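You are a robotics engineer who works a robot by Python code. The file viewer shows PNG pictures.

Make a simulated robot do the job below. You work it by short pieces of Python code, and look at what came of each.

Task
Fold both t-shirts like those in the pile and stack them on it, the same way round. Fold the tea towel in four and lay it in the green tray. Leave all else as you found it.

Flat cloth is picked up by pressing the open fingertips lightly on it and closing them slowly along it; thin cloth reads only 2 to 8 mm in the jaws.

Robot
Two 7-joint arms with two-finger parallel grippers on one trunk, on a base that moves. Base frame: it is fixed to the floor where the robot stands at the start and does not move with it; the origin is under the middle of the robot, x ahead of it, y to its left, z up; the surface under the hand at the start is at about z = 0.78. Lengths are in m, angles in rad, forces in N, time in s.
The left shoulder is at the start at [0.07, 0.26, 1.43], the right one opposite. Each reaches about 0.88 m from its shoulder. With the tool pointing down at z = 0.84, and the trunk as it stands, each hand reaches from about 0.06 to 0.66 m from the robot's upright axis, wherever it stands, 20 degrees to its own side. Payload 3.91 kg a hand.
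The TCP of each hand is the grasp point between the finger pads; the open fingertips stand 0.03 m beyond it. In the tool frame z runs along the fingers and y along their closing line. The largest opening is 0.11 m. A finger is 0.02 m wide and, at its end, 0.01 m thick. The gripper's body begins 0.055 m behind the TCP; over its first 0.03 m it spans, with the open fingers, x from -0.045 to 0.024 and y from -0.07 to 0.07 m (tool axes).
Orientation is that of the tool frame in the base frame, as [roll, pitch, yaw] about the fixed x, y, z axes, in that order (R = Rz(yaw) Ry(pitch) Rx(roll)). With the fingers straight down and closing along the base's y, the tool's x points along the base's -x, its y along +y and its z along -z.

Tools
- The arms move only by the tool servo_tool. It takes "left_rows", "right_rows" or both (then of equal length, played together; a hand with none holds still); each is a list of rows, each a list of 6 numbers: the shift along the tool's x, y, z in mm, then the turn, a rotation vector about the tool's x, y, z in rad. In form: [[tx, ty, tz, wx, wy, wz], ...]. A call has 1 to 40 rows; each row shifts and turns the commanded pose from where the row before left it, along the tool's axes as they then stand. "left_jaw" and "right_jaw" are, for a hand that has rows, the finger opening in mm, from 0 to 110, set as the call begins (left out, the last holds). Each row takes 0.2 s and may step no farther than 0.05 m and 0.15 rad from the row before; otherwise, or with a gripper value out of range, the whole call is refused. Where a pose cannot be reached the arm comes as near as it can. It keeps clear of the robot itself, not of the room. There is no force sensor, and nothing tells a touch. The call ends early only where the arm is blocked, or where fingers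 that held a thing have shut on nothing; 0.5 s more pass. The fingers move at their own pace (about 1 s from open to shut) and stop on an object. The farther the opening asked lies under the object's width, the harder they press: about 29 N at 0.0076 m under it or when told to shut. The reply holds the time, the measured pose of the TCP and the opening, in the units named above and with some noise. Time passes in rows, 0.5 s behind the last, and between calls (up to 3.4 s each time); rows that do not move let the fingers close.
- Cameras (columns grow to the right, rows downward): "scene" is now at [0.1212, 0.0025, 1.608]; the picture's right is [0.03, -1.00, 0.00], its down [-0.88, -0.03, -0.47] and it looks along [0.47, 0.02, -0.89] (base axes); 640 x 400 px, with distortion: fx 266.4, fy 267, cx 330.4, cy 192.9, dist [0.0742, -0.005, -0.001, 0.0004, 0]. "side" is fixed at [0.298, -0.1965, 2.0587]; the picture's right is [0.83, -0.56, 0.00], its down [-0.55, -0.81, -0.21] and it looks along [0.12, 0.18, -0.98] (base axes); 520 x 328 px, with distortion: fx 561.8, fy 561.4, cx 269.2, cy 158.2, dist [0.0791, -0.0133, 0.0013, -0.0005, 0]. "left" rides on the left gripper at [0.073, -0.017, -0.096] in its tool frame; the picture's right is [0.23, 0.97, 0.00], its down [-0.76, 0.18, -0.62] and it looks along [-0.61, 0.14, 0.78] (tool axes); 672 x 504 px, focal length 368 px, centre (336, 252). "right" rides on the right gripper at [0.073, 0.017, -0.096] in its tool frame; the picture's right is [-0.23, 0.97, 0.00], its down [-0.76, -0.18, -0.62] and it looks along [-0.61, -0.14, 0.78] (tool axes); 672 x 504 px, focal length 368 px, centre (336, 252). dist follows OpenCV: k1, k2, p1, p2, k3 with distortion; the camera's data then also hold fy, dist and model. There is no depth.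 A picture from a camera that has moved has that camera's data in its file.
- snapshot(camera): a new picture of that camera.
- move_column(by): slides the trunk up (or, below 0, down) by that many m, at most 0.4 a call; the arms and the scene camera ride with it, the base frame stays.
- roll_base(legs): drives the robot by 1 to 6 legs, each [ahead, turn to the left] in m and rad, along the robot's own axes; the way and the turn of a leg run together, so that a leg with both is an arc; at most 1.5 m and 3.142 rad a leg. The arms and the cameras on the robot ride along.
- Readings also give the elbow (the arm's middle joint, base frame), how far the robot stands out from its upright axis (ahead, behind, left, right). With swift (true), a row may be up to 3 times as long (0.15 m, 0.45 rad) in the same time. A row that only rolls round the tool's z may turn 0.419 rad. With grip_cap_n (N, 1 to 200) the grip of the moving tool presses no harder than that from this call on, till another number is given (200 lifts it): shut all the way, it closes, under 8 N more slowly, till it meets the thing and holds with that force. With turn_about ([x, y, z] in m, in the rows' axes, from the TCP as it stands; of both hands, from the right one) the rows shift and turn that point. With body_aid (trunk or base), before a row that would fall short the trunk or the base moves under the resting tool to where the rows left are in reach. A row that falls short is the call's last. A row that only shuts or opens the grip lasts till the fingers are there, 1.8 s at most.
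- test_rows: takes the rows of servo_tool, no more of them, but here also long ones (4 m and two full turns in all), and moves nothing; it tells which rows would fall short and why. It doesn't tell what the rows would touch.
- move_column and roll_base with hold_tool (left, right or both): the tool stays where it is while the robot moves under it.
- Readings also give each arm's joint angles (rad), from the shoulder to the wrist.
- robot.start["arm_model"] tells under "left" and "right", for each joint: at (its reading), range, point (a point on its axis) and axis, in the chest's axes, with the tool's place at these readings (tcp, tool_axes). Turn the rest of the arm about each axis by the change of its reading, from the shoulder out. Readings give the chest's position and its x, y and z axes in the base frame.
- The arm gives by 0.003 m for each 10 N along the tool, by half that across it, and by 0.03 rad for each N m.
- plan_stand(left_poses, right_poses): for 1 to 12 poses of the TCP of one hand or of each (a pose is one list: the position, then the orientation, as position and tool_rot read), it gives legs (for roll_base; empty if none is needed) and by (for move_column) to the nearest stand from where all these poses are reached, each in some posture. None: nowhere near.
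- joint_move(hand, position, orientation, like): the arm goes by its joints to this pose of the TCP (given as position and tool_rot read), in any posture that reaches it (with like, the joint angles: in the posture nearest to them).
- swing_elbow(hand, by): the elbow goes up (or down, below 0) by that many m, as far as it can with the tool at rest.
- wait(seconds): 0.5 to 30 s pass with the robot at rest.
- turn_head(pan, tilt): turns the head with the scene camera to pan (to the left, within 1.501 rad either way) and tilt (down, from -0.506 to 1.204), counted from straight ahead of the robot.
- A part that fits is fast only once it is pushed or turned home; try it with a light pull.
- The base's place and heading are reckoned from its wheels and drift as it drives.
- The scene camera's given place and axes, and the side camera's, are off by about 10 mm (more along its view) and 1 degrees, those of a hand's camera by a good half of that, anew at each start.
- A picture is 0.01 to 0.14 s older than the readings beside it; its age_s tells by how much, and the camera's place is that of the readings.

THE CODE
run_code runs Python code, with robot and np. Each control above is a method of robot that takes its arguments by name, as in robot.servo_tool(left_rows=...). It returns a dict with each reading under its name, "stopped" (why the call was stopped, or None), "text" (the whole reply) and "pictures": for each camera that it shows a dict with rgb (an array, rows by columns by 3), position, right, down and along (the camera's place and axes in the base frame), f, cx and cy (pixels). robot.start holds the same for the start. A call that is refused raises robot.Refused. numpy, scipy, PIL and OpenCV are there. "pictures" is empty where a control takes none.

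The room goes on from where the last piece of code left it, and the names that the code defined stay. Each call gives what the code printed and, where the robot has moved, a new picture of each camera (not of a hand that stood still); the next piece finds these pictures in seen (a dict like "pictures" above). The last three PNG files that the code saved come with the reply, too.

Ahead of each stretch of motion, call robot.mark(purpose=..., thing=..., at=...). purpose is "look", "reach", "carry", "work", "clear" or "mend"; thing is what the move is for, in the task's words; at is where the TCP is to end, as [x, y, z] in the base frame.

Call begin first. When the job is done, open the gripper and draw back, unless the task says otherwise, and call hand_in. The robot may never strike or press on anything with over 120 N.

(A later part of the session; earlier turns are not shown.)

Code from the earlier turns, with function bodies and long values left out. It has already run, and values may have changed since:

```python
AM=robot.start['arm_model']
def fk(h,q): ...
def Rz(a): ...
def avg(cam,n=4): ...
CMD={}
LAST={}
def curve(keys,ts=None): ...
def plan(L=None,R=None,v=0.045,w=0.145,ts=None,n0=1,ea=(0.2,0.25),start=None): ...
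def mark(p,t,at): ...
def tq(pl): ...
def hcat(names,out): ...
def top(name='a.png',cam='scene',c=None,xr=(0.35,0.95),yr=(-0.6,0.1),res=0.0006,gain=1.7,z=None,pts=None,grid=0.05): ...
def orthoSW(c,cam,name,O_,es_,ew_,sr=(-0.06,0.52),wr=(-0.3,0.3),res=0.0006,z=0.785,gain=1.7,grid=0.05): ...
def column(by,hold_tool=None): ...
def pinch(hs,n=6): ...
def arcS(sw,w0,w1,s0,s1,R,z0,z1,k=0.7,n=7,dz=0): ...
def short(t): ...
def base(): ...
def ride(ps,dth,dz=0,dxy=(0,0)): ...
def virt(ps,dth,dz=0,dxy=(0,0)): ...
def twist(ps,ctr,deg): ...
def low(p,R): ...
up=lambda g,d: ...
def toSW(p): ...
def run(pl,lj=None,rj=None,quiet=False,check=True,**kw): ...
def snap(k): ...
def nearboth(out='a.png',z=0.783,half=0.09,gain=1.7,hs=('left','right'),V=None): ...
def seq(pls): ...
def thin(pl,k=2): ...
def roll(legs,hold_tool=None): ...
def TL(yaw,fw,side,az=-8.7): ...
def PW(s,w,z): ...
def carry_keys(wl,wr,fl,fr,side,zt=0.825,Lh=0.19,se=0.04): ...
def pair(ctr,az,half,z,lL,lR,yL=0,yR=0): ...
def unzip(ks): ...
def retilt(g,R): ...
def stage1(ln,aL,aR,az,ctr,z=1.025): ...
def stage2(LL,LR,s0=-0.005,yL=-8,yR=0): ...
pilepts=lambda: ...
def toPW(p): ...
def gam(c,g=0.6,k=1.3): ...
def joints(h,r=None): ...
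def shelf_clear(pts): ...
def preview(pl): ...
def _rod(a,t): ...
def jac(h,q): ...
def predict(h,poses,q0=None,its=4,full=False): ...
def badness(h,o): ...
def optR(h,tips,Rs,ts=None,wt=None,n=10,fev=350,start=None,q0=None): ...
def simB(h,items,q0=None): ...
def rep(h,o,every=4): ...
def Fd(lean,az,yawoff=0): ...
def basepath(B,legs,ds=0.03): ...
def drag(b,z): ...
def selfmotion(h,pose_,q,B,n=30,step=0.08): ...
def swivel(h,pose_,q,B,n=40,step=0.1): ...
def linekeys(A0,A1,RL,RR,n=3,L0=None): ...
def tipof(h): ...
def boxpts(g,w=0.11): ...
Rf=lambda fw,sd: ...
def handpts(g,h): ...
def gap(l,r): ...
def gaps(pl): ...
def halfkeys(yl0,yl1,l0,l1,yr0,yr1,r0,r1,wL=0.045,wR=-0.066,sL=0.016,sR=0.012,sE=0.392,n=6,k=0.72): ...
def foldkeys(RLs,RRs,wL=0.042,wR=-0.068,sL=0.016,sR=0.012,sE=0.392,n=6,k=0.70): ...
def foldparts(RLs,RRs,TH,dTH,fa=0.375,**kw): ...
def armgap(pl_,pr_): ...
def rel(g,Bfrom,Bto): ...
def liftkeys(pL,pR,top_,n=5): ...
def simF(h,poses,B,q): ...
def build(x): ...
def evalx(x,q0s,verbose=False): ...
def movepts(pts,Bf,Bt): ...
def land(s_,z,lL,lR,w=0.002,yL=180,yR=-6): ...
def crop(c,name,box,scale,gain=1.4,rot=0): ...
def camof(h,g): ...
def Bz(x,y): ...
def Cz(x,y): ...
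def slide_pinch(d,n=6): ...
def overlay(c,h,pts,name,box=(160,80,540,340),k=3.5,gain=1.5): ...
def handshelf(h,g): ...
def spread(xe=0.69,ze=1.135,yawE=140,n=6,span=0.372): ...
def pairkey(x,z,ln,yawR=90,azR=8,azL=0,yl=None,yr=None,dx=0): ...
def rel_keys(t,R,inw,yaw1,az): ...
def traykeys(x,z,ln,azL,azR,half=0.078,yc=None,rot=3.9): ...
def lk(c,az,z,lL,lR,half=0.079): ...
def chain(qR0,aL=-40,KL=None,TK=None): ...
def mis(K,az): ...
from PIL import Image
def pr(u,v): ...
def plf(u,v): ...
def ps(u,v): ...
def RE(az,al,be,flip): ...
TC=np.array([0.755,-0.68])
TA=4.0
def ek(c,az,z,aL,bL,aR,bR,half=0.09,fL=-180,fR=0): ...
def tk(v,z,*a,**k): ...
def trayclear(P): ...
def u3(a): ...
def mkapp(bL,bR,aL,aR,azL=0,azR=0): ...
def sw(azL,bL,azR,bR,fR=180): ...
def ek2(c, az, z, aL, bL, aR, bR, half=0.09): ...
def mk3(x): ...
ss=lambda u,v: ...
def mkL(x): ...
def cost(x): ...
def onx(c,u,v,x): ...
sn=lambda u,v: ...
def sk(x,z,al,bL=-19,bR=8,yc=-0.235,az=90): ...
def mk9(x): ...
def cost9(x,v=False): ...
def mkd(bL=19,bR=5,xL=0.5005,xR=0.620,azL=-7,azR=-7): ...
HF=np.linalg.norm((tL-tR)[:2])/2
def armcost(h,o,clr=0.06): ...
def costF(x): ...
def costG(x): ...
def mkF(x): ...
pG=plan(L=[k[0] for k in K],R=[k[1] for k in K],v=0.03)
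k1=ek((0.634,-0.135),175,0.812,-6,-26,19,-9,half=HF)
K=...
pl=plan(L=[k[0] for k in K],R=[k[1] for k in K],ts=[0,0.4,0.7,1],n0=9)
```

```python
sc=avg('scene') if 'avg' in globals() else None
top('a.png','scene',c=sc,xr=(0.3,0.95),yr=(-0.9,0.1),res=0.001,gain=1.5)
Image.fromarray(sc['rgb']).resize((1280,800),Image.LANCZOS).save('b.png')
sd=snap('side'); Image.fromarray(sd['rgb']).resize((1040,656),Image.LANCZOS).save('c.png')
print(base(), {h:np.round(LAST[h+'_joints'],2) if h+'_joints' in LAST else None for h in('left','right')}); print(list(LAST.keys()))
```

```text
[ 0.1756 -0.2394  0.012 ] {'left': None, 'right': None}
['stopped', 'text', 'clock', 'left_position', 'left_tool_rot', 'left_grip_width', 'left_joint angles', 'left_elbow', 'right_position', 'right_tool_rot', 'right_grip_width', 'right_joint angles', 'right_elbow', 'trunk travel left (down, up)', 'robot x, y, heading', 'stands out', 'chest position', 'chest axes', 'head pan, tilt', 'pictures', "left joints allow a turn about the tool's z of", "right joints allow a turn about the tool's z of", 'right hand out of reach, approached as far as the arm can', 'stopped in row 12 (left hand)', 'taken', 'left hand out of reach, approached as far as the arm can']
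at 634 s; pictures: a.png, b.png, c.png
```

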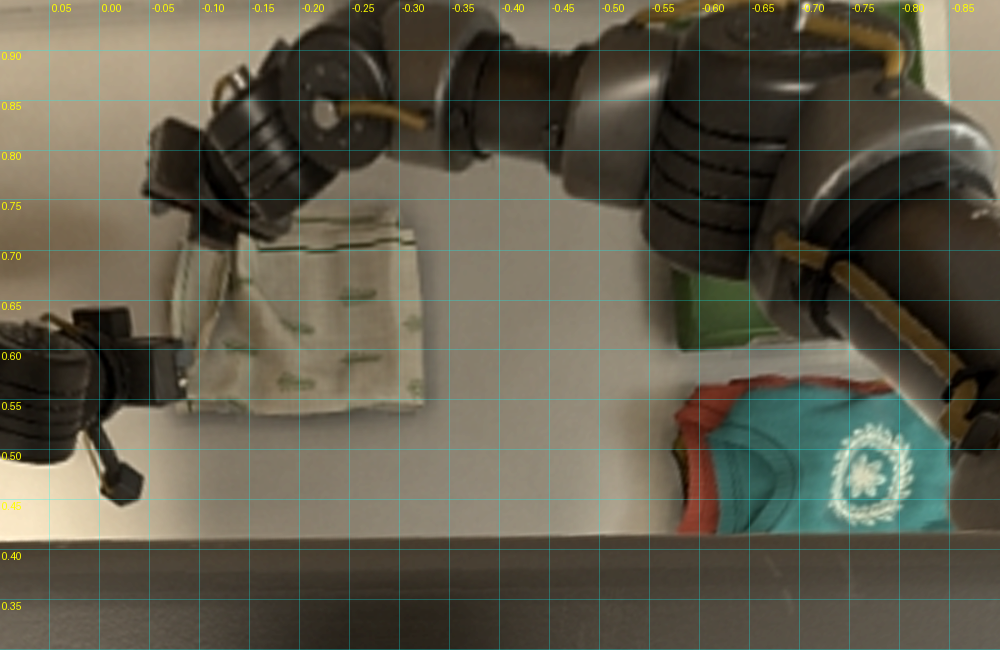

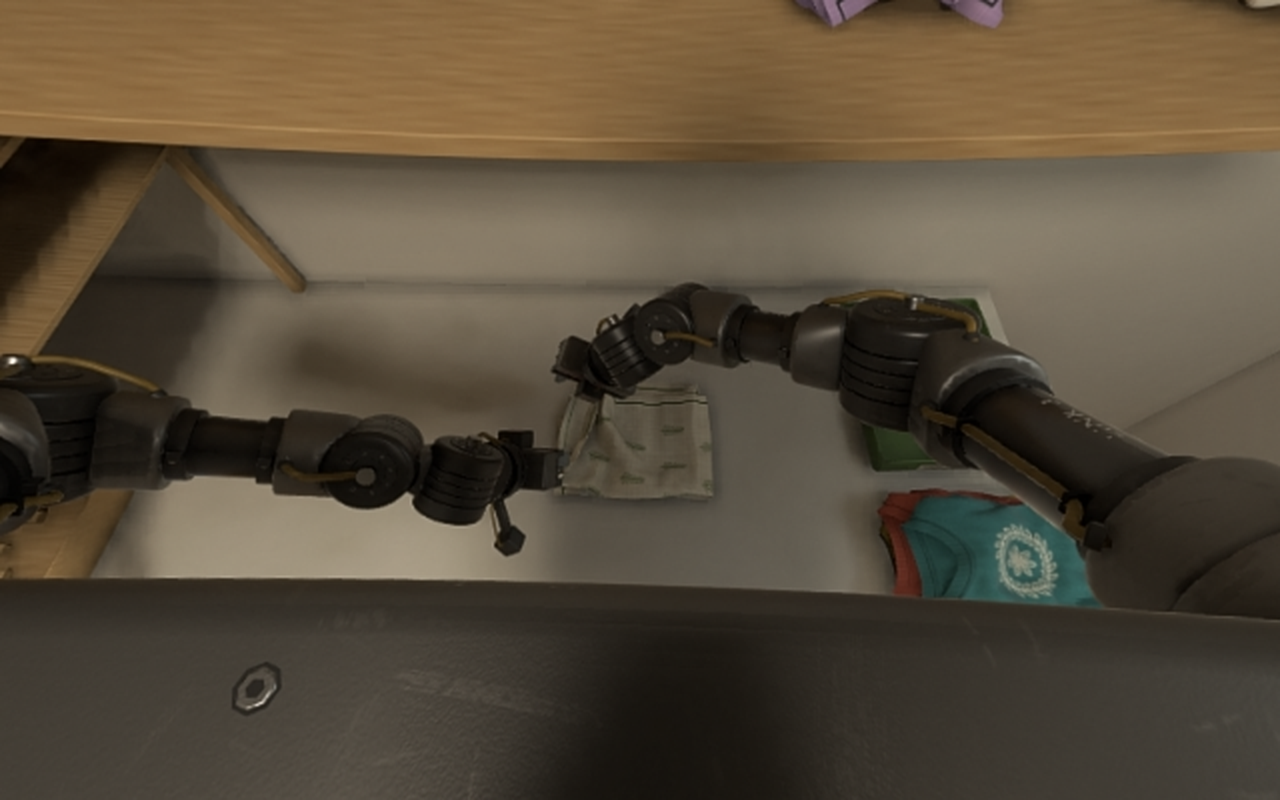

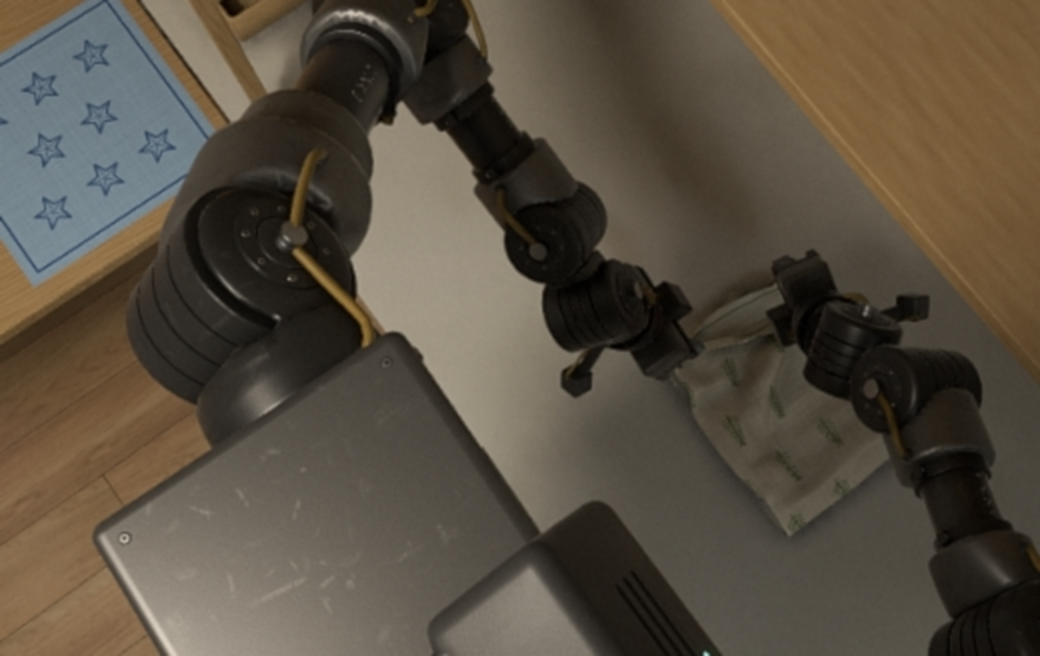

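```python
cl=avg('left'); cr=avg('right')
crop(cl,'a.png',(0,0,672,504),1.6,1.6); crop(cr,'b.png',(0,0,672,504),1.6,1.6)
top('c.png','scene',c=sc,xr=(0.48,0.80),yr=(-0.38,0.0),res=0.0004,gain=1.8,grid=0.02)
print({h:np.round(LAST[h+'_joint angles'],2) for h in('left','right')})
```

```text
{'left': array([ 0.78,  0.7 , -1.83,  1.97, -0.15, -1.  ,  1.92]), 'right': array([ 0.93, -0.04, -1.64,  1.07, -0.57, -0.43, -0.67])}
at 634 s; pictures: a.png, b.png, c.png
```

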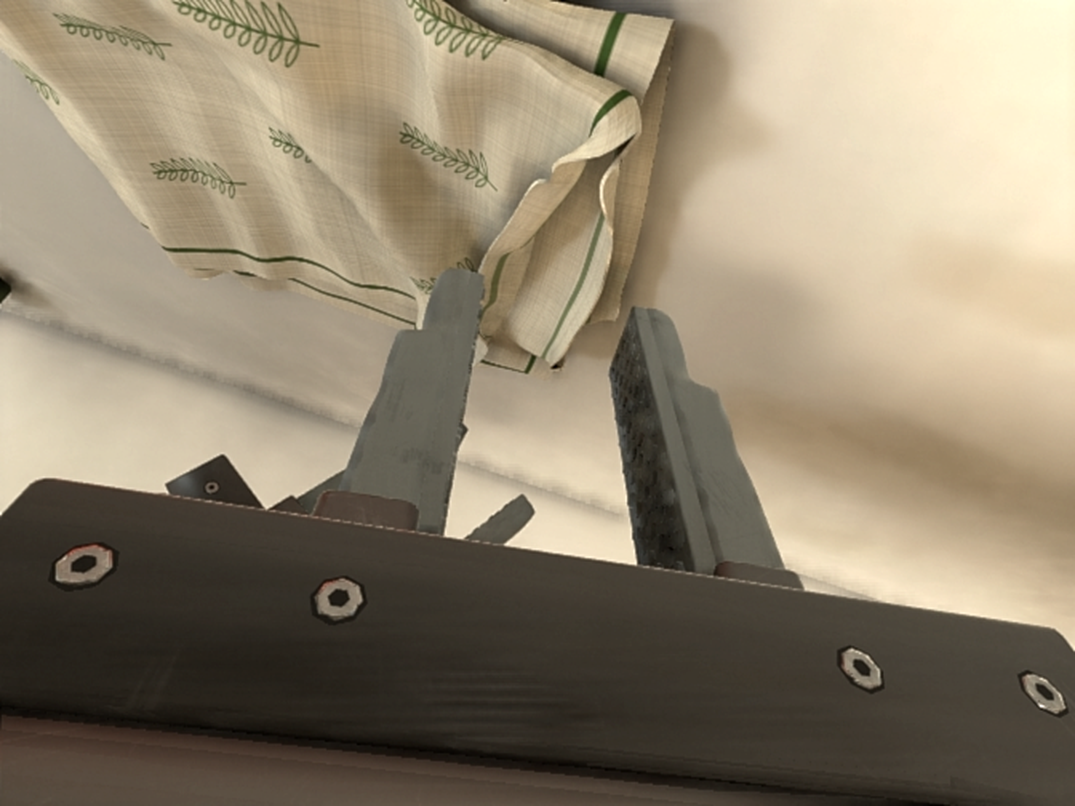

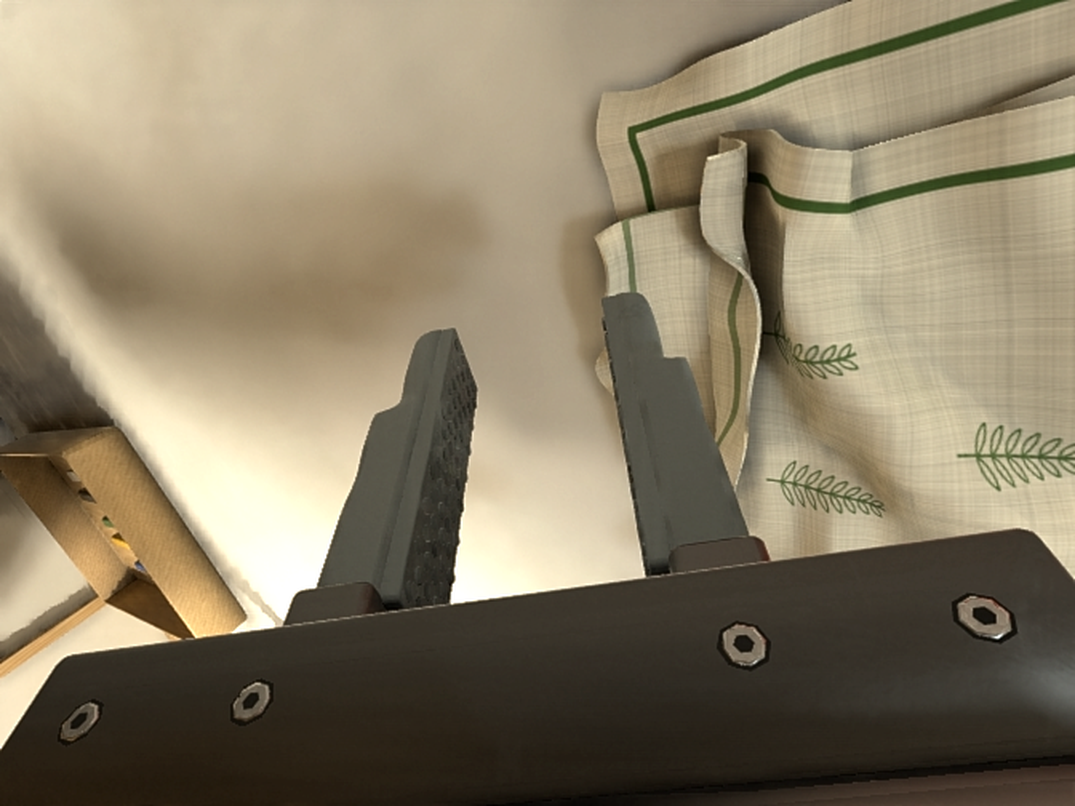

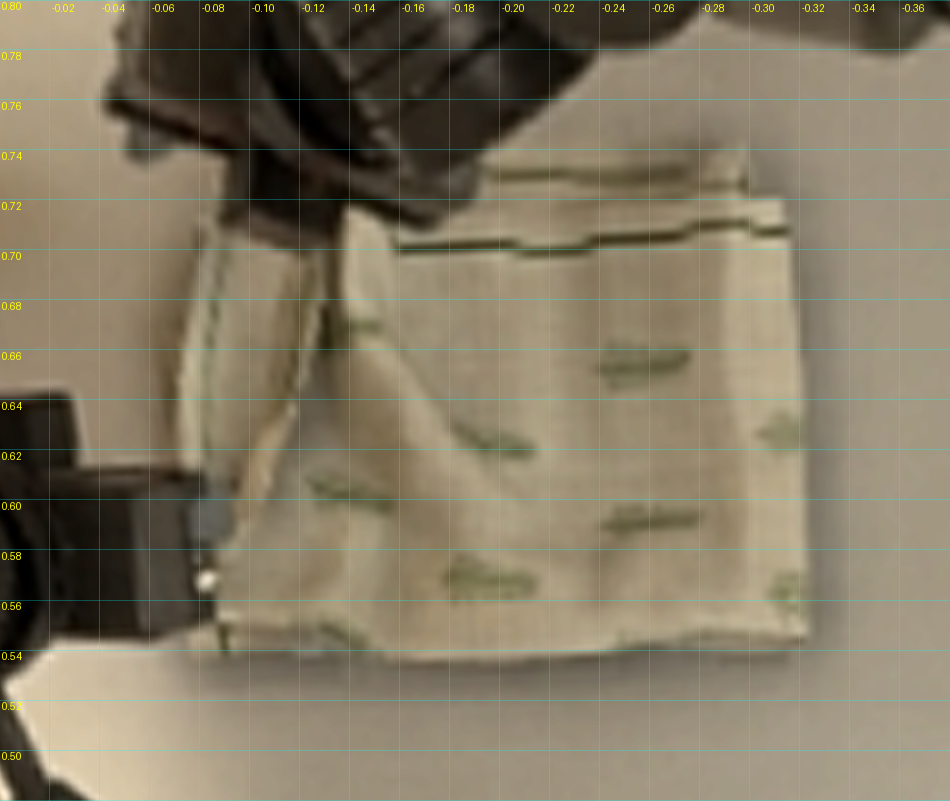

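```python
print(LAST['stands out'], LAST['chest position'], LAST['trunk travel left (down, up)'], LAST['head pan, tilt'])
print(np.round(AM['left']['range'],2).tolist())
B0=(*base(),LAST['chest position'][2])
q0={h:np.array(LAST[h+'_joint angles']) for h in('left','right')}
for bL,bR in((-15,15),(0,10),(10,10)):
    g1=ek((0.575,-0.2),90,0.85,0,bL,0,bR,half=0.095); g2=ek((0.56,-0.2),90,0.78,0,bL,0,bR,half=0.095)
    pl=plan(L=[g1[0],g2[0]],R=[g1[1],g2[1]])
    print(bL,bR,len(pl['left']),gaps(pl).min())
    for h in pl: rep(h,simF(h,pl[h],B0,q0[h]),every=8)
```

```text
[0.58, 0.28, 0.55, 0.32] [0.1751, -0.2367, 1.4174] [-0.927, 0.013] [0.033, 1.087]
[[-1.15, 2.97], [-0.4, 2.57], [-2.57, 2.57], [0.03, 2.51], [-1.47, 1.47], [-2.01, 2.01], [-3.0, 3.0]]
-15 15 16 0.056
   l 0 [ 0.78  0.69 -1.83  1.97 -0.16 -0.99  1.91] elb [0.45 0.24 1.19] wr [ 0.47 -0.03  1.05] clr [0.13 0.11 0.22] e 0.0
   l 8 [ 1.07  0.56 -1.97  1.81 -0.56 -0.51  1.41] elb [0.53 0.21 1.25] wr [ 0.55 -0.03  1.06] clr [0.03 0.15 0.23] e 0.0
   l 15 [ 1.03  0.4  -2.1   1.53 -0.55 -0.33  0.97] elb [0.54 0.15 1.22] wr [ 0.56 -0.05  0.99] clr [0.05 0.2  0.16] e 0.0
   r 0 [ 0.92 -0.02 -1.63  1.1  -0.58 -0.45 -0.65] elb [ 0.55 -0.45  1.19] wr [ 0.64 -0.2   1.05] clr [0.08 0.57 0.21] e 0.0
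   r 8 [ 0.73  0.33 -1.29  1.56 -1.07 -0.71  0.37] elb [ 0.5  -0.59  1.15] wr [ 0.59 -0.34  1.06] clr [0.13 0.7  0.23] e 0.0
   r 15 [ 0.57  0.33 -1.25  1.41 -1.   -0.68  0.6 ] elb [ 0.46 -0.59  1.11] wr [ 0.56 -0.35  0.99] clr [0.19 0.71 0.16] e 0.0
0 10 17 0.054
   l 0 [ 0.78  0.69 -1.83  1.97 -0.17 -0.99  1.92] elb [0.45 0.24 1.19] wr [ 0.47 -0.03  1.05] clr [0.12 0.11 0.22] e 0.0
   l 8 [ 1.08  0.45 -1.92  1.78 -0.84 -0.59  1.68] elb [0.55 0.17 1.24] wr [ 0.55 -0.07  1.07] clr [0.02 0.19 0.23] e 0.0
   l 16 [ 1.05  0.22 -2.09  1.46 -0.88 -0.44  1.2 ] elb [0.56 0.09 1.22] wr [ 0.56 -0.1   1.  ] clr [0.04 0.27 0.17] e 0.0
   r 0 [ 0.92 -0.02 -1.63  1.1  -0.58 -0.45 -0.65] elb [ 0.55 -0.45  1.19] wr [ 0.64 -0.2   1.05] clr [0.08 0.57 0.21] e 0.0
   r 8 [ 0.75  0.29 -1.31  1.53 -1.1  -0.77  0.33] elb [ 0.51 -0.57  1.15] wr [ 0.59 -0.32  1.07] clr [0.13 0.68 0.23] e 0.0
   r 16 [ 0.59  0.27 -1.25  1.37 -1.09 -0.76  0.67] elb [ 0.46 -0.57  1.11] wr [ 0.56 -0.33  1.  ] clr [0.19 0.7  0.16] e 0.0
10 10 17 0.053
   l 0 [ 0.78  0.69 -1.83  1.97 -0.18 -0.99  1.92] elb [0.45 0.24 1.19] wr [ 0.47 -0.03  1.05] clr [0.12 0.11 0.22] e 0.0
   l 8 [ 1.09  0.36 -1.9   1.73 -1.03 -0.59  1.82] elb [0.56 0.13 1.24] wr [ 0.56 -0.09  1.07] clr [0.02 0.22 0.24] e 0.0
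   l 16 [ 1.04  0.09 -2.09  1.34 -1.09 -0.45  1.33] elb [0.56 0.03 1.21] wr [ 0.56 -0.14  1.  ] clr [0.05 0.32 0.16] e 0.0
   r 0 [ 0.92 -0.02 -1.63  1.1  -0.58 -0.45 -0.65] elb [ 0.55 -0.45  1.19] wr [ 0.64 -0.2   1.05] clr [0.08 0.57 0.21] e 0.0
   r 8 [ 0.75  0.29 -1.31  1.53 -1.1  -0.77  0.33] elb [ 0.51 -0.57  1.15] wr [ 0.59 -0.32  1.07] clr [0.13 0.68 0.23] e 0.0
   r 16 [ 0.59  0.27 -1.25  1.37 -1.09 -0.76  0.67] elb [ 0.46 -0.57  1.11] wr [ 0.56 -0.33  1.  ] clr [0.19 0.7  0.16] e 0.0
at 634 s; pictures: none, as the robot has not moved
```

```python
def simpath(h,pose,Bs,q):
    out=[]
    for B in Bs:
        o=simF(h,[pose],B,q); q=o[-1][0]; out+=o
    return out
def ridepath(h,q,Bs):
    out=[]
    for B in Bs:
        pts=fk(h,q)[2]@Rz(B[2]).T+np.array([B[0],B[1]+0.003,B[3]]); out.append((q,pts,0))
    return out
def colpath(B,z): return [(*B[:3],zz) for zz in np.linspace(B[3],z,8)[1:]]
cur={h:CMD[h] for h in CMD}
for zc in(1.30,):
  for swv in(0,6,10):
    print('=== zc',zc,'swivel',swv)
    Q={h:simpath(h,cur[h],colpath(B0,zc),q0[h])[-1][0] for h in cur}
    B1=(*B0[:3],zc)
    if swv: Q['left']=swivel('left',cur['left'],Q['left'],B1,n=swv+1)[-1][0]
    g1=ek((0.575,-0.2),90,0.85,0,-10,0,15,half=0.095); g2=ek((0.56,-0.2),90,0.78,0,-10,0,15,half=0.095)
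    pl=plan(L=[g1[0],g2[0]],R=[g1[1],g2[1]])
    for h in pl:
        o=simF(h,pl[h],B1,Q[h]); rep(h,o,every=8); Q[h]=o[-1][0]
```

```text
=== zc 1.3 swivel 0
   l 0 [ 1.08  0.63 -1.75  2.3  -1.08 -1.06  2.85] elb [0.52 0.23 1.14] wr [ 0.47 -0.03  1.05] clr [0.12 0.13 0.22] e 0.0
   l 8 [ 1.21  0.58 -1.72  2.1  -1.09 -0.53  1.82] elb [0.55 0.21 1.18] wr [ 0.55 -0.05  1.06] clr [0.08 0.15 0.23] e 0.0
   l 15 [ 1.13  0.47 -1.83  1.87 -1.05 -0.46  1.27] elb [0.56 0.17 1.14] wr [ 0.56 -0.07  1.  ] clr [0.11 0.18 0.16] e 0.0
   r 0 [ 1.07  0.04 -1.49  1.41 -0.9  -0.57 -0.37] elb [ 0.58 -0.48  1.12] wr [ 0.64 -0.2   1.05] clr [0.13 0.57 0.21] e 0.0
   r 8 [ 0.97  0.34 -1.31  1.86 -1.42 -0.6   0.88] elb [ 0.56 -0.59  1.1 ] wr [ 0.59 -0.34  1.06] clr [0.12 0.7  0.23] e 0.0
   r 15 [ 0.86  0.39 -1.42  1.79 -1.27 -0.59  1.19] elb [ 0.53 -0.61  1.07] wr [ 0.56 -0.35  0.99] clr [0.19 0.71 0.16] e 0.0
=== zc 1.3 swivel 6
   l 0 [ 0.8   0.63 -1.33  2.3  -1.41 -1.07  2.84] elb [0.48 0.22 1.08] wr [ 0.47 -0.03  1.05] clr [0.16 0.13 0.22] e 0.0
   l 8 [ 0.93  0.57 -1.3   2.08 -1.41 -0.59  1.77] elb [0.51 0.21 1.11] wr [ 0.55 -0.05  1.06] clr [0.12 0.15 0.23] e 0.0
   l 15 [ 0.92  0.49 -1.49  1.84 -1.3  -0.55  1.19] elb [0.52 0.18 1.09] wr [ 0.56 -0.07  1.  ] clr [0.16 0.18 0.16] e 0.0
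   r 0 [ 1.07  0.04 -1.49  1.41 -0.9  -0.57 -0.37] elb [ 0.58 -0.48  1.12] wr [ 0.64 -0.2   1.05] clr [0.13 0.57 0.21] e 0.0
   r 8 [ 0.97  0.34 -1.31  1.86 -1.42 -0.6   0.88] elb [ 0.56 -0.59  1.1 ] wr [ 0.59 -0.34  1.06] clr [0.12 0.7  0.23] e 0.0
   r 15 [ 0.86  0.39 -1.42  1.79 -1.27 -0.59  1.19] elb [ 0.53 -0.61  1.07] wr [ 0.56 -0.35  0.99] clr [0.19 0.71 0.16] e 0.0
=== zc 1.3 swivel 10
   l 0 [ 0.77  0.62 -1.29  2.29 -1.44 -1.07  2.83] elb [0.47 0.22 1.07] wr [ 0.47 -0.03  1.05] clr [0.16 0.13 0.22] e 0.001
   l 8 [ 0.91  0.57 -1.27  2.08 -1.43 -0.59  1.76] elb [0.51 0.21 1.1 ] wr [ 0.55 -0.05  1.06] clr [0.12 0.15 0.23] e 0.0
   l 15 [ 0.92  0.49 -1.49  1.84 -1.3  -0.55  1.19] elb [0.52 0.18 1.09] wr [ 0.56 -0.07  1.  ] clr [0.16 0.18 0.16] e 0.0
   r 0 [ 1.07  0.04 -1.49  1.41 -0.9  -0.57 -0.37] elb [ 0.58 -0.48  1.12] wr [ 0.64 -0.2   1.05] clr [0.13 0.57 0.21] e 0.0
   r 8 [ 0.97  0.34 -1.31  1.86 -1.42 -0.6   0.88] elb [ 0.56 -0.59  1.1 ] wr [ 0.59 -0.34  1.06] clr [0.12 0.7  0.23] e 0.0
   r 15 [ 0.86  0.39 -1.42  1.79 -1.27 -0.59  1.19] elb [ 0.53 -0.61  1.07] wr [ 0.56 -0.35  0.99] clr [0.19 0.71 0.16] e 0.0
at 634 s; pictures: none, as the robot has not moved
```

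```python
def dens(keys,n):
    c=curve(keys); return c(np.arange(1,n+1)/n)
def hk(h,c,az,z,a,b,half=0.095):
    return ek(c,az,z,a,b,a,b,half=half)[0 if h=='left' else 1]
def tv(v): return TC+v*u3(TA+90)[:2]
def opt1(h,p,S,full=False):
    zc,legs,c2,az2,zl=S
    b0,a2,b2,a3,b3,a5,b5=p
    G1=hk(h,(0.575,-0.2),90,0.85,0,b0); G2=hk(h,(0.56,-0.2),90,0.78,0,b0)
    o1=simF(h,dens([cur[h],G1,G2],8),B0,q0[h])
    K1=hk(h,(0.60,-0.2),90,0.88,0,b0); K2=hk(h,c2,az2,zl,a2,b2)
    o2=simF(h,dens([G2,K1,K2],8),B0,o1[-1][0])
    oc=simpath(h,K2,colpath(B0,zc)[::2],o2[-1][0]) if zc<B0[3]-0.01 else []
    B1=(*B0[:3],zc); Bs=basepath(B1,legs); B2=Bs[-1]
    q=(oc or o2)[-1][0]
    o3=ridepath(h,q,Bs)
    K2r=rel(K2,B1,B2)
    K3=hk(h,tv(-0.095),TA,1.01,a3,b3); K4=hk(h,tv(-0.09),TA,0.95,a3,b3); K5=hk(h,tv(0.065),TA,0.81,a5,b5)
    P4=dens([K2r,K3,K4,K5],14)
    o4=simF(h,P4,B2,q)
    o=o1+o2+oc+o3+o4
    tc=np.min([trayclear(handpts(g,h)) for g in P4],0)
    hs=min(handshelf(h,g) for g in [K2,K2r]+P4)
    c=armcost(h,o)+max(0,0.02-tc[0])*200+max(0,0.025-tc[1])*200+max(0,0.02-tc[2])*200+max(0,0.04-hs)*200
    c+=0.01*(abs(b5-b0)+abs(b3-b0)+abs(b2-b0))+0.005*abs(a5-15)
    if full: return c,(o1,o2,oc,o3,o4),tc,hs,K2r
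    return c
def rs(f,p0,sg,n=60,seed=0):
    rng=np.random.default_rng(seed); p=np.array(p0,float); c=f(p)
    for i in range(n):
        m=rng.random(len(p))<0.45
        pp=p+m*rng.normal(size=len(p))*sg*(1-0.7*i/n); cc_=f(pp)
        if cc_<c: p,c=pp,cc_
    return p,c
import time
t=time.time()
S=(1.33,[[0,-0.62],[0.065,-0.2]],(0.66,-0.17),62,1.05)
for h,p0 in(('left',[0,20,10,40,22,18,20]),('right',[12,15,15,30,22,10,12])):
    p,c=rs(lambda p:opt1(h,p,S),p0,10,n=60)
    c,os_,tc,hs,K2r=opt1(h,p,S,True); print(h,np.round(p),round(c,2),np.round(tc,3),round(hs,3),np.round(K2r[0],3),time.time()-t)
    for o in os_:
        if o: rep(h,o,every=5); print()
```

```text
left [  1.  47. -14.  46.  18.  15.  15.] 28.39 [0.039 0.203 0.029] 0.046 [ 0.7   -0.541  1.07 ] 1.6483056545257568
   l 0 [ 0.86  0.65 -1.82  1.93 -0.41 -0.91  1.94] elb [0.48 0.23 1.2 ] wr [ 0.49 -0.04  1.06] clr [0.1  0.12 0.22] e 0.001
   l 5 [ 1.15  0.32 -1.98  1.69 -0.99 -0.48  1.51] elb [0.57 0.12 1.26] wr [ 0.57 -0.09  1.07] clr [0.   0.24 0.24] e 0.0
   l 7 [ 1.05  0.21 -2.09  1.45 -0.91 -0.45  1.22] elb [0.56 0.08 1.22] wr [ 0.56 -0.11  1.  ] clr [0.04 0.28 0.17] e 0.001

   l 0 [ 1.16  0.24 -2.03  1.57 -1.03 -0.41  1.31] elb [0.58 0.09 1.25] wr [ 0.58 -0.11  1.06] clr [-0.    0.27  0.22] e 0.0
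   l 5 [ 1.38  0.66 -1.91  2.05 -0.66 -0.63  0.69] elb [0.55 0.24 1.35] wr [ 0.59 -0.02  1.2 ] clr [-0.04  0.12  0.37] e 0.0
   l 7 [ 1.28  0.86 -1.87  2.05 -0.25 -0.48  0.1 ] elb [0.49 0.29 1.33] wr [0.59 0.03 1.2 ] clr [0.   0.06 0.36] e 0.0

   l 0 [ 1.31  0.87 -1.86  2.07 -0.28 -0.48  0.14] elb [0.5  0.3  1.33] wr [0.59 0.03 1.2 ] clr [0.   0.06 0.36] e 0.001
   l 3 [ 1.5   0.89 -1.82  2.19 -0.48 -0.47  0.36] elb [0.5 0.3 1.3] wr [0.59 0.03 1.2 ] clr [0.   0.05 0.36] e 0.0

   l 0 [ 1.5   0.89 -1.82  2.19 -0.48 -0.47  0.36] elb [0.55 0.27 1.3 ] wr [ 0.62 -0.    1.2 ] clr [-0.02  0.08  0.36] e 0
   l 5 [ 1.5   0.89 -1.82  2.19 -0.48 -0.47  0.36] elb [0.73 0.07 1.3 ] wr [ 0.67 -0.21  1.2 ] clr [-0.06  0.3   0.36] e 0
   l 9 [ 1.5   0.89 -1.82  2.19 -0.48 -0.47  0.36] elb [ 0.84 -0.15  1.3 ] wr [ 0.71 -0.4   1.2 ] clr [-0.06  0.5   0.36] e 0

   l 0 [ 1.52  0.78 -1.81  1.98 -0.51 -0.41  0.35] elb [ 0.84 -0.19  1.31] wr [ 0.73 -0.45  1.2 ] clr [-0.06  0.5   0.36] e 0.001
   l 5 [ 1.5   0.36 -1.86  1.25 -0.5  -0.37  0.21] elb [ 0.79 -0.34  1.3 ] wr [ 0.79 -0.61  1.17] clr [-0.06  0.5   0.33] e 0.0
   l 10 [ 1.34  0.23 -1.97  0.99 -0.55 -0.31  0.14] elb [ 0.75 -0.37  1.23] wr [ 0.78 -0.61  1.06] clr [-0.02  0.5   0.22] e 0.001
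   l 13 [ 1.31  0.3  -2.03  1.07 -0.77 -0.28  0.15] elb [ 0.77 -0.35  1.22] wr [ 0.78 -0.56  1.02] clr [-0.02  0.5   0.18] e 0.0

right [29. 23. 19. 28. 22. -7. 15.] 31.02 [0.047 0.019 0.247] 0.055 [ 0.502 -0.605  1.076] 3.326169013977051
   r 0 [ 0.88  0.11 -1.56  1.26 -0.65 -0.5  -0.48] elb [ 0.54 -0.5   1.18] wr [ 0.63 -0.25  1.05] clr [0.1  0.61 0.21] e 0.001
   r 5 [ 0.65  0.46 -1.23  1.6  -0.96 -0.48  0.46] elb [ 0.47 -0.64  1.14] wr [ 0.58 -0.39  1.05] clr [0.15 0.76 0.21] e 0.0
   r 7 [ 0.52  0.43 -1.23  1.42 -0.8  -0.41  0.42] elb [ 0.44 -0.63  1.11] wr [ 0.56 -0.4   0.97] clr [0.21 0.76 0.14] e 0.001

   r 0 [ 0.58  0.45 -1.19  1.5  -0.92 -0.43  0.53] elb [ 0.45 -0.63  1.13] wr [ 0.58 -0.4   1.01] clr [0.18 0.76 0.18] e 0.0
   r 5 [ 1.07  0.35 -1.5   2.05 -1.38 -0.82  1.8 ] elb [ 0.57 -0.59  1.24] wr [ 0.54 -0.34  1.19] clr [0.01 0.7  0.36] e 0.0
   r 7 [ 1.61 -0.07 -2.05  2.13 -1.36 -0.68  2.68] elb [ 0.62 -0.44  1.42] wr [ 0.51 -0.28  1.24] clr [-0.05  0.61  0.41] e 0.0

   r 0 [ 1.64 -0.07 -2.03  2.15 -1.37 -0.65  2.7 ] elb [ 0.62 -0.44  1.42] wr [ 0.51 -0.28  1.24] clr [-0.05  0.61  0.41] e 0.001
   r 3 [ 1.82 -0.05 -1.9   2.26 -1.41 -0.46  2.76] elb [ 0.62 -0.44  1.41] wr [ 0.51 -0.28  1.24] clr [-0.05  0.62  0.41] e 0.0

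   r 0 [ 1.82 -0.05 -1.9   2.26 -1.41 -0.46  2.76] elb [ 0.6  -0.48  1.41] wr [ 0.51 -0.31  1.24] clr [-0.03  0.64  0.41] e 0
   r 5 [ 1.82 -0.05 -1.9   2.26 -1.41 -0.46  2.76] elb [ 0.45 -0.64  1.41] wr [ 0.44 -0.44  1.24] clr [0.12 0.77 0.41] e 0
   r 9 [ 1.82 -0.05 -1.9   2.26 -1.41 -0.46  2.76] elb [ 0.37 -0.74  1.41] wr [ 0.42 -0.55  1.24] clr [0.14 0.87 0.41] e 0

   r 0 [ 1.78  0.05 -1.89  2.06 -1.34 -0.47  2.47] elb [ 0.35 -0.77  1.4 ] wr [ 0.47 -0.59  1.24] clr [0.1  0.87 0.4 ] e 0.0
   r 5 [ 1.65  0.03 -1.95  1.41 -1.09 -0.45  1.95] elb [ 0.36 -0.77  1.35] wr [ 0.58 -0.69  1.2 ] clr [0.02 0.87 0.36] e 0.001
   r 10 [ 1.39 -0.02 -1.98  1.14 -0.87 -0.28  1.81] elb [ 0.37 -0.75  1.25] wr [ 0.59 -0.69  1.07] clr [0.11 0.87 0.24] e 0.001
   r 13 [ 1.23 -0.1  -1.92  0.99 -0.84 -0.07  1.81] elb [ 0.38 -0.71  1.2 ] wr [ 0.6  -0.65  1.02] clr [0.16 0.87 0.19] e 0.0
at 634 s; pictures: none, as the robot has not moved
```

```python
def opt1(h,p,S,full=False):
    z1,zc,legs,c2,az2,zl=S
    b0,a2,b2,a3,b3,a5,b5=p
    Bg=(*B0[:3],z1)
    G1=hk(h,(0.575,-0.2),90,0.85,0,b0); G2=hk(h,(0.56,-0.2),90,0.78,0,b0)
    o1=simF(h,dens([cur[h],G1],6),B0,q0[h])
    oc0=simpath(h,G1,colpath(B0,z1)[::2],o1[-1][0]) if z1<B0[3]-0.01 else []
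    o1b=simF(h,dens([G1,G2],2),Bg,(oc0 or o1)[-1][0])
    K1=hk(h,(0.60,-0.2),90,0.88,a2*0.5,b0); K2=hk(h,c2,az2,zl,a2,b2)
    o2=simF(h,dens([G2,K1,K2],8),Bg,o1b[-1][0])
    oc=simpath(h,K2,colpath(Bg,zc)[::2],o2[-1][0]) if zc<z1-0.01 else []
    B1=(*B0[:3],zc); Bs=basepath(B1,legs); B2=Bs[-1]
    q=(oc or o2)[-1][0]
    o3=ridepath(h,q,Bs)
    K2r=rel(K2,B1,B2)
    K3=hk(h,tv(-0.095),TA,1.01,a3,b3); K4=hk(h,tv(-0.09),TA,0.95,a3*0.85,b3); K5=hk(h,tv(0.065),TA,0.81,a5,b5)
    P4=dens([K2r,K3,K4,K5],14)
    o4=simF(h,P4,B2,q)
    o=oc0+o1b+o2+oc+o3+o4
    tc=np.min([trayclear(handpts(g,h)) for g in P4],0)
    hs=min(handshelf(h,g) for g in [K2,K2r]+P4)
    c=armcost(h,o)+max(0,0.02-tc[0])*200+max(0,0.025-tc[1])*200+max(0,0.02-tc[2])*200+max(0,0.04-hs)*200
    c+=0.01*(abs(b5-b0)+abs(b3-b0)+abs(b2-b0))+0.005*abs(a5-15)+max(0,a5-24)*0.5
    if full: return c,(o1,oc0,o1b,o2,oc,o3,o4),tc,hs,K2r
    return c
res={}
for z1 in(1.28,1.2,1.13):
  S=(z1,z1,[[0,-0.62],[0.065,-0.2]],(0.70,-0.15),65,1.02)
  for h,p0 in(('left',[-10,55,-10,50,15,18,15]),('right',[15,55,15,45,22,10,12])):
    p,c=rs(lambda p:opt1(h,p,S),p0,12,n=200)
    c,os_,tc,hs,K2r=opt1(h,p,S,True); print(z1,h,np.round(p),round(c,2),np.round(tc,3),round(hs,3),np.round(K2r[0],3))
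    res[z1,h]=(p,os_)
    o=sum([list(x) for x in os_[1:]],[]); q=np.array([a[0] for a in o]); print('   clr',np.round(np.min([shelf_clear(a[1]) for a in o],0),3),'qmin',np.round(q.min(0),2),'qmax',np.round(q.max(0),2),'e',round(max(a[2] for a in o),3))
```

```text
1.28 left [-71.  68.  18.  80.  23.   7.  19.] 8.0 [0.029 0.152 0.041] 0.147 [ 0.721 -0.552  1.031]
   clr [0.062 0.037 0.017] qmin [ 0.38  0.21 -2.27  0.98 -1.21 -1.22 -2.06] qmax [ 1.33  0.93 -0.66  2.31  1.23  0.68  0.84] e 0.002
1.28 right [46. 21. 51. 17. 40. -5. 16.] 4.78 [0.048 0.017 0.25 ] 0.115 [ 0.533 -0.634  1.038]
   clr [0.065 0.731 0.097] qmin [ 0.5  -0.06 -1.1   1.03 -1.28 -0.88  0.44] qmax [ 1.13  0.69 -0.95  2.29 -0.82 -0.13  1.51] e 0.002
1.2 left [-48.  81. -37.  72.  23.  11.  15.] 4.4 [0.03  0.199 0.028] 0.172 [ 0.748 -0.547  1.024]
   clr [0.061 0.002 0.092] qmin [ 1.09  0.35 -2.15  1.26 -1.14 -0.72 -0.18] qmax [ 1.5   1.09 -1.79  2.33  0.23  0.2   1.04] e 0.0
1.2 right [37.  9. 72. 31. 33. -0. 13.] 5.96 [0.058 0.025 0.244] 0.116 [ 0.53  -0.641  1.029]
   clr [0.077 0.783 0.12 ] qmin [ 0.56 -0.09 -1.39  1.17 -1.41 -0.8   0.59] qmax [ 1.53  0.64 -0.69  2.31 -0.91 -0.26  1.85] e 0.002
1.13 left [-38.  41. -42.  71.  25.  14.  10.] 7.94 [0.031 0.199 0.02 ] 0.098 [ 0.753 -0.555  1.037]
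   clr [0.044 0.028 0.118] qmin [ 1.17  0.37 -2.12  1.4  -1.   -0.7   0.37] qmax [ 1.88  0.98 -1.86  2.42 -0.28  0.53  1.34] e 0.002
1.13 right [ 46.   2.  56. -15.  40. -10.  12.] 6.42 [0.046 0.025 0.242] 0.111 [ 0.534 -0.641  1.037]
   clr [0.067 0.763 0.075] qmin [ 0.51 -0.04 -1.4   1.19 -1.43 -0.35  0.5 ] qmax [ 1.49  0.69 -0.83  2.3  -0.85 -0.06  2.01] e 0.002
at 634 s; pictures: none, as the robot has not moved
```

```python
def sw(h,pose,q,B,s):
    if abs(s)<0.05: return []
    n=int(abs(s)/0.15)+1
    return swivel(h,pose,q,B,n=n+1,step=abs(s)/n)
def cost2(h,o):
    cl_=np.min([shelf_clear(a[1]) for a in o],0)
    return armcost(h,o)+max(0,0.08-cl_[1])*200+max(0,0.06-cl_[2])*200
def opt1(h,p,S,full=False):
    z1,zc,legs,c2,az2,zl=S
    b0,a2,b2,a3,b3,a5,b5,s2=p; s2=max(0,s2)/20
    Bg=(*B0[:3],z1)
    G1=hk(h,(0.575,-0.2),90,0.85,0,b0); G2=hk(h,(0.56,-0.2),90,0.78,0,b0)
    o1=simF(h,dens([cur[h],G1],6),B0,q0[h])
    oc0=simpath(h,G1,colpath(B0,z1)[::2],o1[-1][0]) if z1<B0[3]-0.01 else []
    o1b=simF(h,dens([G1,G2],2),Bg,(oc0 or o1)[-1][0])
    K1=hk(h,(0.62,-0.2),90,0.88,a2*0.55,b0); K2=hk(h,c2,az2,zl,a2,b2)
    o2=simF(h,dens([G2,K1,K2],8),Bg,o1b[-1][0])
    o2+=sw(h,K2,o2[-1][0],Bg,s2)
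    oc=simpath(h,K2,colpath(Bg,zc)[::2],o2[-1][0]) if zc<z1-0.01 else []
    B1=(*B0[:3],zc); Bs=basepath(B1,legs); B2=Bs[-1]
    q=(oc or o2)[-1][0]
    o3=ridepath(h,q,Bs)
    K2r=rel(K2,B1,B2)
    K3=hk(h,tv(-0.095),TA,1.01,a3,b3); K4=hk(h,tv(-0.09),TA,0.95,a3*0.85,b3); K5=hk(h,tv(0.065),TA,0.81,a5,b5)
    P4=dens([K2r,K3,K4,K5],14)
    o4=simF(h,P4,B2,q)
    o=o1+oc0+o1b+o2+oc+o3+o4
    tc=np.min([trayclear(handpts(g,h)) for g in P4],0)
    hs=min(handshelf(h,g) for g in [K2,K2r]+P4)
    c=cost2(h,o)+max(0,0.02-tc[0])*200+max(0,0.025-tc[1])*200+max(0,0.02-tc[2])*200+max(0,0.04-hs)*200
    c+=0.01*(abs(b5-b0)+abs(b3-b0)+abs(b2-b0))+0.005*abs(a5-15)+max(0,a5-24)*0.5+max(0,abs(b0)-25)*0.5+max(0,abs(b2)-30)*0.3+max(0,abs(b3)-30)*0.3+max(0,a2-70)*0.3+max(0,a3-65)*0.3+(0.5 if s2>0.05 else 0)
    if full: return c,(o1,oc0,o1b,o2,oc,o3,o4),tc,hs,K2r
    return c
res={}
for z1,zc in((B0[3],B0[3]),(B0[3],1.3),(1.3,1.3)):
  S=(z1,zc,[[0,-0.62],[0.065,-0.2]],(0.73,-0.13),70,1.02)
  for h,p0 in(('left',[-20,60,-15,50,15,18,15,20]),('right',[20,55,20,45,22,10,12,0])):
    p,c=rs(lambda p:opt1(h,p,S),p0,10,n=160)
    c,os_,tc,hs,K2r=opt1(h,p,S,True); print(z1,zc,h,np.round(p),round(c,2),np.round(tc,3),round(hs,3),np.round(K2r[0],3))
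    res[z1,zc,h]=(p,os_)
    o=sum([list(x) for x in os_],[]); q=np.array([a[0] for a in o]); print('   clr',np.round(np.min([shelf_clear(a[1]) for a in o],0),3),'qmin',np.round(q.min(0),2),'qmax',np.round(q.max(0),2),'e',round(max(a[2] for a in o),3))
```

```text
1.4174 1.4174 left [-25.  67.  14.  56.  23.  19.  18.  53.] 16.06 [0.029 0.167 0.039] 0.122 [ 0.754 -0.553  1.031]
   clr [0.014 0.104 0.144] qmin [-0.01 -0.03 -2.18  0.7  -0.46 -1.02 -1.71] qmax [ 1.14  0.7  -0.3   1.94  1.2  -0.18  1.74] e 0.002
1.4174 1.4174 right [ 23.  37.  29.  26.  27.   0.  29. -56.] 8.02 [0.044 0.    0.261] 0.083 [ 0.576 -0.641  1.041]
   clr [0.069 0.59  0.148] qmin [ 0.51 -0.04 -1.54  0.95 -1.14 -1.34 -0.45] qmax [ 0.88  0.49 -0.84  1.92 -0.5  -0.53  0.71] e 0.001
1.4174 1.3 left [-23.  52.   7.  43.  14.   9.  26.  16.] 20.63 [0.03  0.168 0.021] 0.078 [ 0.758 -0.555  1.038]
   clr [-0.012  0.08   0.147] qmin [ 0.84  0.19 -2.14  0.86 -1.11 -1.08 -0.21] qmax [ 1.33  0.79 -1.28  2.16  0.06 -0.21  1.75] e 0.002
1.4174 1.3 right [ 23.  42.  33.  46.  25.  19.  27. -32.] 16.84 [0.03  0.    0.259] 0.108 [ 0.574 -0.64   1.039]
   clr [0.098 0.591 0.122] qmin [ 0.41 -0.04 -1.54  1.21 -1.12 -1.59 -0.45] qmax [ 0.88  0.52 -0.74  2.16  0.18 -0.53  0.7 ] e 0.002
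1.3 1.3 left [-21.  50.   2.  47.  14.  18.  14.  18.] 19.31 [0.038 0.201 0.021] 0.08 [ 0.761 -0.554  1.039]
   clr [-0.008  0.077  0.15 ] qmin [ 0.84  0.27 -2.08  0.94 -1.   -0.91 -0.23] qmax [ 1.62  0.8  -1.26  2.23 -0.21 -0.27  1.77] e 0.001
1.3 1.3 right [ 25.  41.  41.  -1.  31.  -4.  13. -39.] 9.97 [0.053 0.023 0.245] 0.075 [ 0.572 -0.643  1.037]
   clr [0.06  0.591 0.144] qmin [ 0.59 -0.11 -1.54  0.92 -1.38 -1.2  -0.46] qmax [ 1.21  0.53 -0.92  2.18 -0.66 -0.47  1.39] e 0.002
at 634 s; pictures: none, as the robot has not moved
```

```python
def opt2(h,p,S,full=False):
    z0,z1,legs,c2,az2,zl=S
    b0,a2,b2,a3,b3,a5,b5,s0,s1,s2=p; s0,s1,s2=[max(0,s)/20 for s in(s0,s1,s2)]
    Ba=(*B0[:3],z0)
    G1=hk(h,(0.575,-0.2),90,0.85,0,b0); G2=hk(h,(0.56,-0.2),90,0.78,0,b0)
    parts=[]; q=q0[h]
    def add(o):
        nonlocal q
        parts.append(o)
        if o: q=o[-1][0]
    add(simpath(h,cur[h],colpath(B0,z0)[::2],q) if z0<B0[3]-0.01 else [])
    add(sw(h,cur[h],q,Ba,s0))
    add(simF(h,dens([cur[h],G1],6),Ba,q))
    Bs=basepath(Ba,legs); B2=Bs[-1]
    add(simpath(h,G1,Bs,q))
    Bg=(*B2[:3],z1)
    add(simpath(h,G1,colpath(B2,z1)[::2],q) if abs(z1-z0)>0.01 else [])
    add(sw(h,G1,q,Bg,s1))
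    add(simF(h,dens([G1,G2],2),Bg,q))
    K1=hk(h,(0.62,-0.22),84,0.88,a2*0.45,b0); K2=hk(h,c2,az2,zl,a2,b2)
    add(simF(h,dens([G2,K1,K2],8),Bg,q))
    add(sw(h,K2,q,Bg,s2))
    K3=hk(h,tv(-0.095),TA,1.01,a3,b3); K4=hk(h,tv(-0.09),TA,0.95,a3*0.85,b3); K5=hk(h,tv(0.065),TA,0.81,a5,b5)
    P4=dens([K2,K3,K4,K5],14)
    add(simF(h,P4,Bg,q))
    o=sum(parts,[])
    tc=np.min([trayclear(handpts(g,h)) for g in P4],0)
    hs=min(handshelf(h,g) for g in [K2]+P4)
    c=cost2(h,o)+max(0,0.02-tc[0])*200+max(0,0.025-tc[1])*200+max(0,0.02-tc[2])*200+max(0,0.04-hs)*200
    c+=0.01*(abs(b5-b0)+abs(b3-b0)+abs(b2-b0))+0.005*abs(a5-15)+max(0,a5-24)*0.5+max(0,abs(b0)-25)*0.5+max(0,abs(b2)-30)*0.3+max(0,abs(b3)-30)*0.3+max(0,a2-70)*0.3+max(0,a3-65)*0.3+sum(0.5 for s in(s0,s1,s2) if s>0.05)
    if full: return c,parts,tc,hs
    return c
def summ(os_):
    o=sum([list(x) for x in os_],[]); q=np.array([a[0] for a in o]); print('   clr',np.round(np.min([shelf_clear(a[1]) for a in o],0),3),'qmin',np.round(q.min(0),2),'qmax',np.round(q.max(0),2),'e',round(max(a[2] for a in o),3), 'perpart',[round(min(shelf_clear(a[1])[0] for a in x),2) if x else None for x in os_])
for z0,z1 in((1.3,1.3),(1.22,1.22),(1.15,1.15)):
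  S=(z0,z1,[[0,-0.62],[0.065,-0.2]],(0.74,-0.40),35,1.02)
  for h,p0 in(('left',[-20,60,5,55,15,18,15,10,10,10]),('right',[20,30,25,20,25,0,12,-5,-5,-5])):
    p,c=rs(lambda p:opt2(h,p,S),p0,10,n=160)
    c,os_,tc,hs=opt2(h,p,S,True); print(z0,z1,h,np.round(p),round(c,2),np.round(tc,3),round(hs,3))
    res['o2',z0,z1,h]=(p,os_); summ(os_)
```

```text
1.3 1.3 left [-26.  51. -27.  61.  22.   8.  20. -17.  -2.  -9.] 35.76 [0.036 0.188 0.028] 0.102
   clr [-0.06   0.082  0.143] qmin [ 0.03  0.26 -2.3   0.97 -1.11 -1.09 -0.22] qmax [ 1.23  1.84 -1.42  2.48  1.17  0.04  2.89] e 0.01 perpart [np.float64(0.13), None, np.float64(0.1), np.float64(-0.03), None, None, np.float64(-0.01), np.float64(-0.06), None, np.float64(-0.03)]
1.3 1.3 right [ 28.  28.  35.  11.  29.  -4.  13.  -4. -38. -13.] 20.03 [0.052 0.024 0.245] 0.075
   clr [0.063 0.565 0.139] qmin [ 0.78 -0.37 -1.68  0.94 -1.43 -0.91 -0.63] qmax [ 1.32  0.51 -1.13  1.95 -0.61 -0.15  1.83] e 0.011 perpart [np.float64(0.09), None, np.float64(0.14), np.float64(0.15), None, None, np.float64(0.19), np.float64(0.06), None, np.float64(0.06)]
1.22 1.22 left [-42.  62. -28.  64.  19.  19.  13. -14.  -6. -13.] 49.63 [0.035 0.207 0.025] 0.13
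   clr [-0.015  0.045  0.109] qmin [-0.19  0.39 -2.41  1.28 -1.43 -1.09 -0.18] qmax [ 1.5   2.3  -1.    2.48  1.16  0.11  2.89] e 0.056 perpart [np.float64(0.13), None, np.float64(0.16), np.float64(-0.01), None, None, np.float64(0.04), np.float64(-0.0), None, np.float64(0.04)]
1.22 1.22 right [ 31.  31.  30.   2.  30.  -7.  11. -13. -26. -18.] 18.91 [0.051 0.028 0.24 ] 0.072
   clr [0.063 0.565 0.134] qmin [ 0.93 -0.37 -1.62  1.09 -1.43 -0.6  -0.61] qmax [ 1.73  0.54 -1.09  2.13 -0.64 -0.1   2.18] e 0.002 perpart [np.float64(0.09), None, np.float64(0.14), np.float64(0.15), None, None, np.float64(0.19), np.float64(0.06), None, np.float64(0.06)]
1.15 1.15 left [-52.  66. -33.  62.  23.  24.  12. -17.  10. -15.] 58.87 [0.034 0.206 0.023] 0.136
   clr [0.026 0.026 0.082] qmin [ 0.83  0.41 -2.52  1.37 -1.14 -1.08  0.03] qmax [ 1.95  2.53 -1.34  2.48  0.03  0.36  2.91] e 0.099 perpart [np.float64(0.13), None, np.float64(0.05), np.float64(0.03), None, np.float64(0.03), np.float64(0.14), np.float64(0.04), None, np.float64(0.1)]
1.15 1.15 right [ 31.  29.  30.  17.  29.   0.  10. -24. -32. -18.] 18.92 [0.06 0.03 0.24] 0.079
   clr [0.06  0.565 0.134] qmin [ 0.98 -0.37 -1.68  1.2  -1.43 -0.57 -0.59] qmax [ 1.88  0.55 -1.15  2.24 -0.66  0.09  2.17] e 0.001 perpart [np.float64(0.1), None, np.float64(0.13), np.float64(0.15), None, None, np.float64(0.19), np.float64(0.07), None, np.float64(0.06)]
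at 634 s; pictures: none, as the robot has not moved
```

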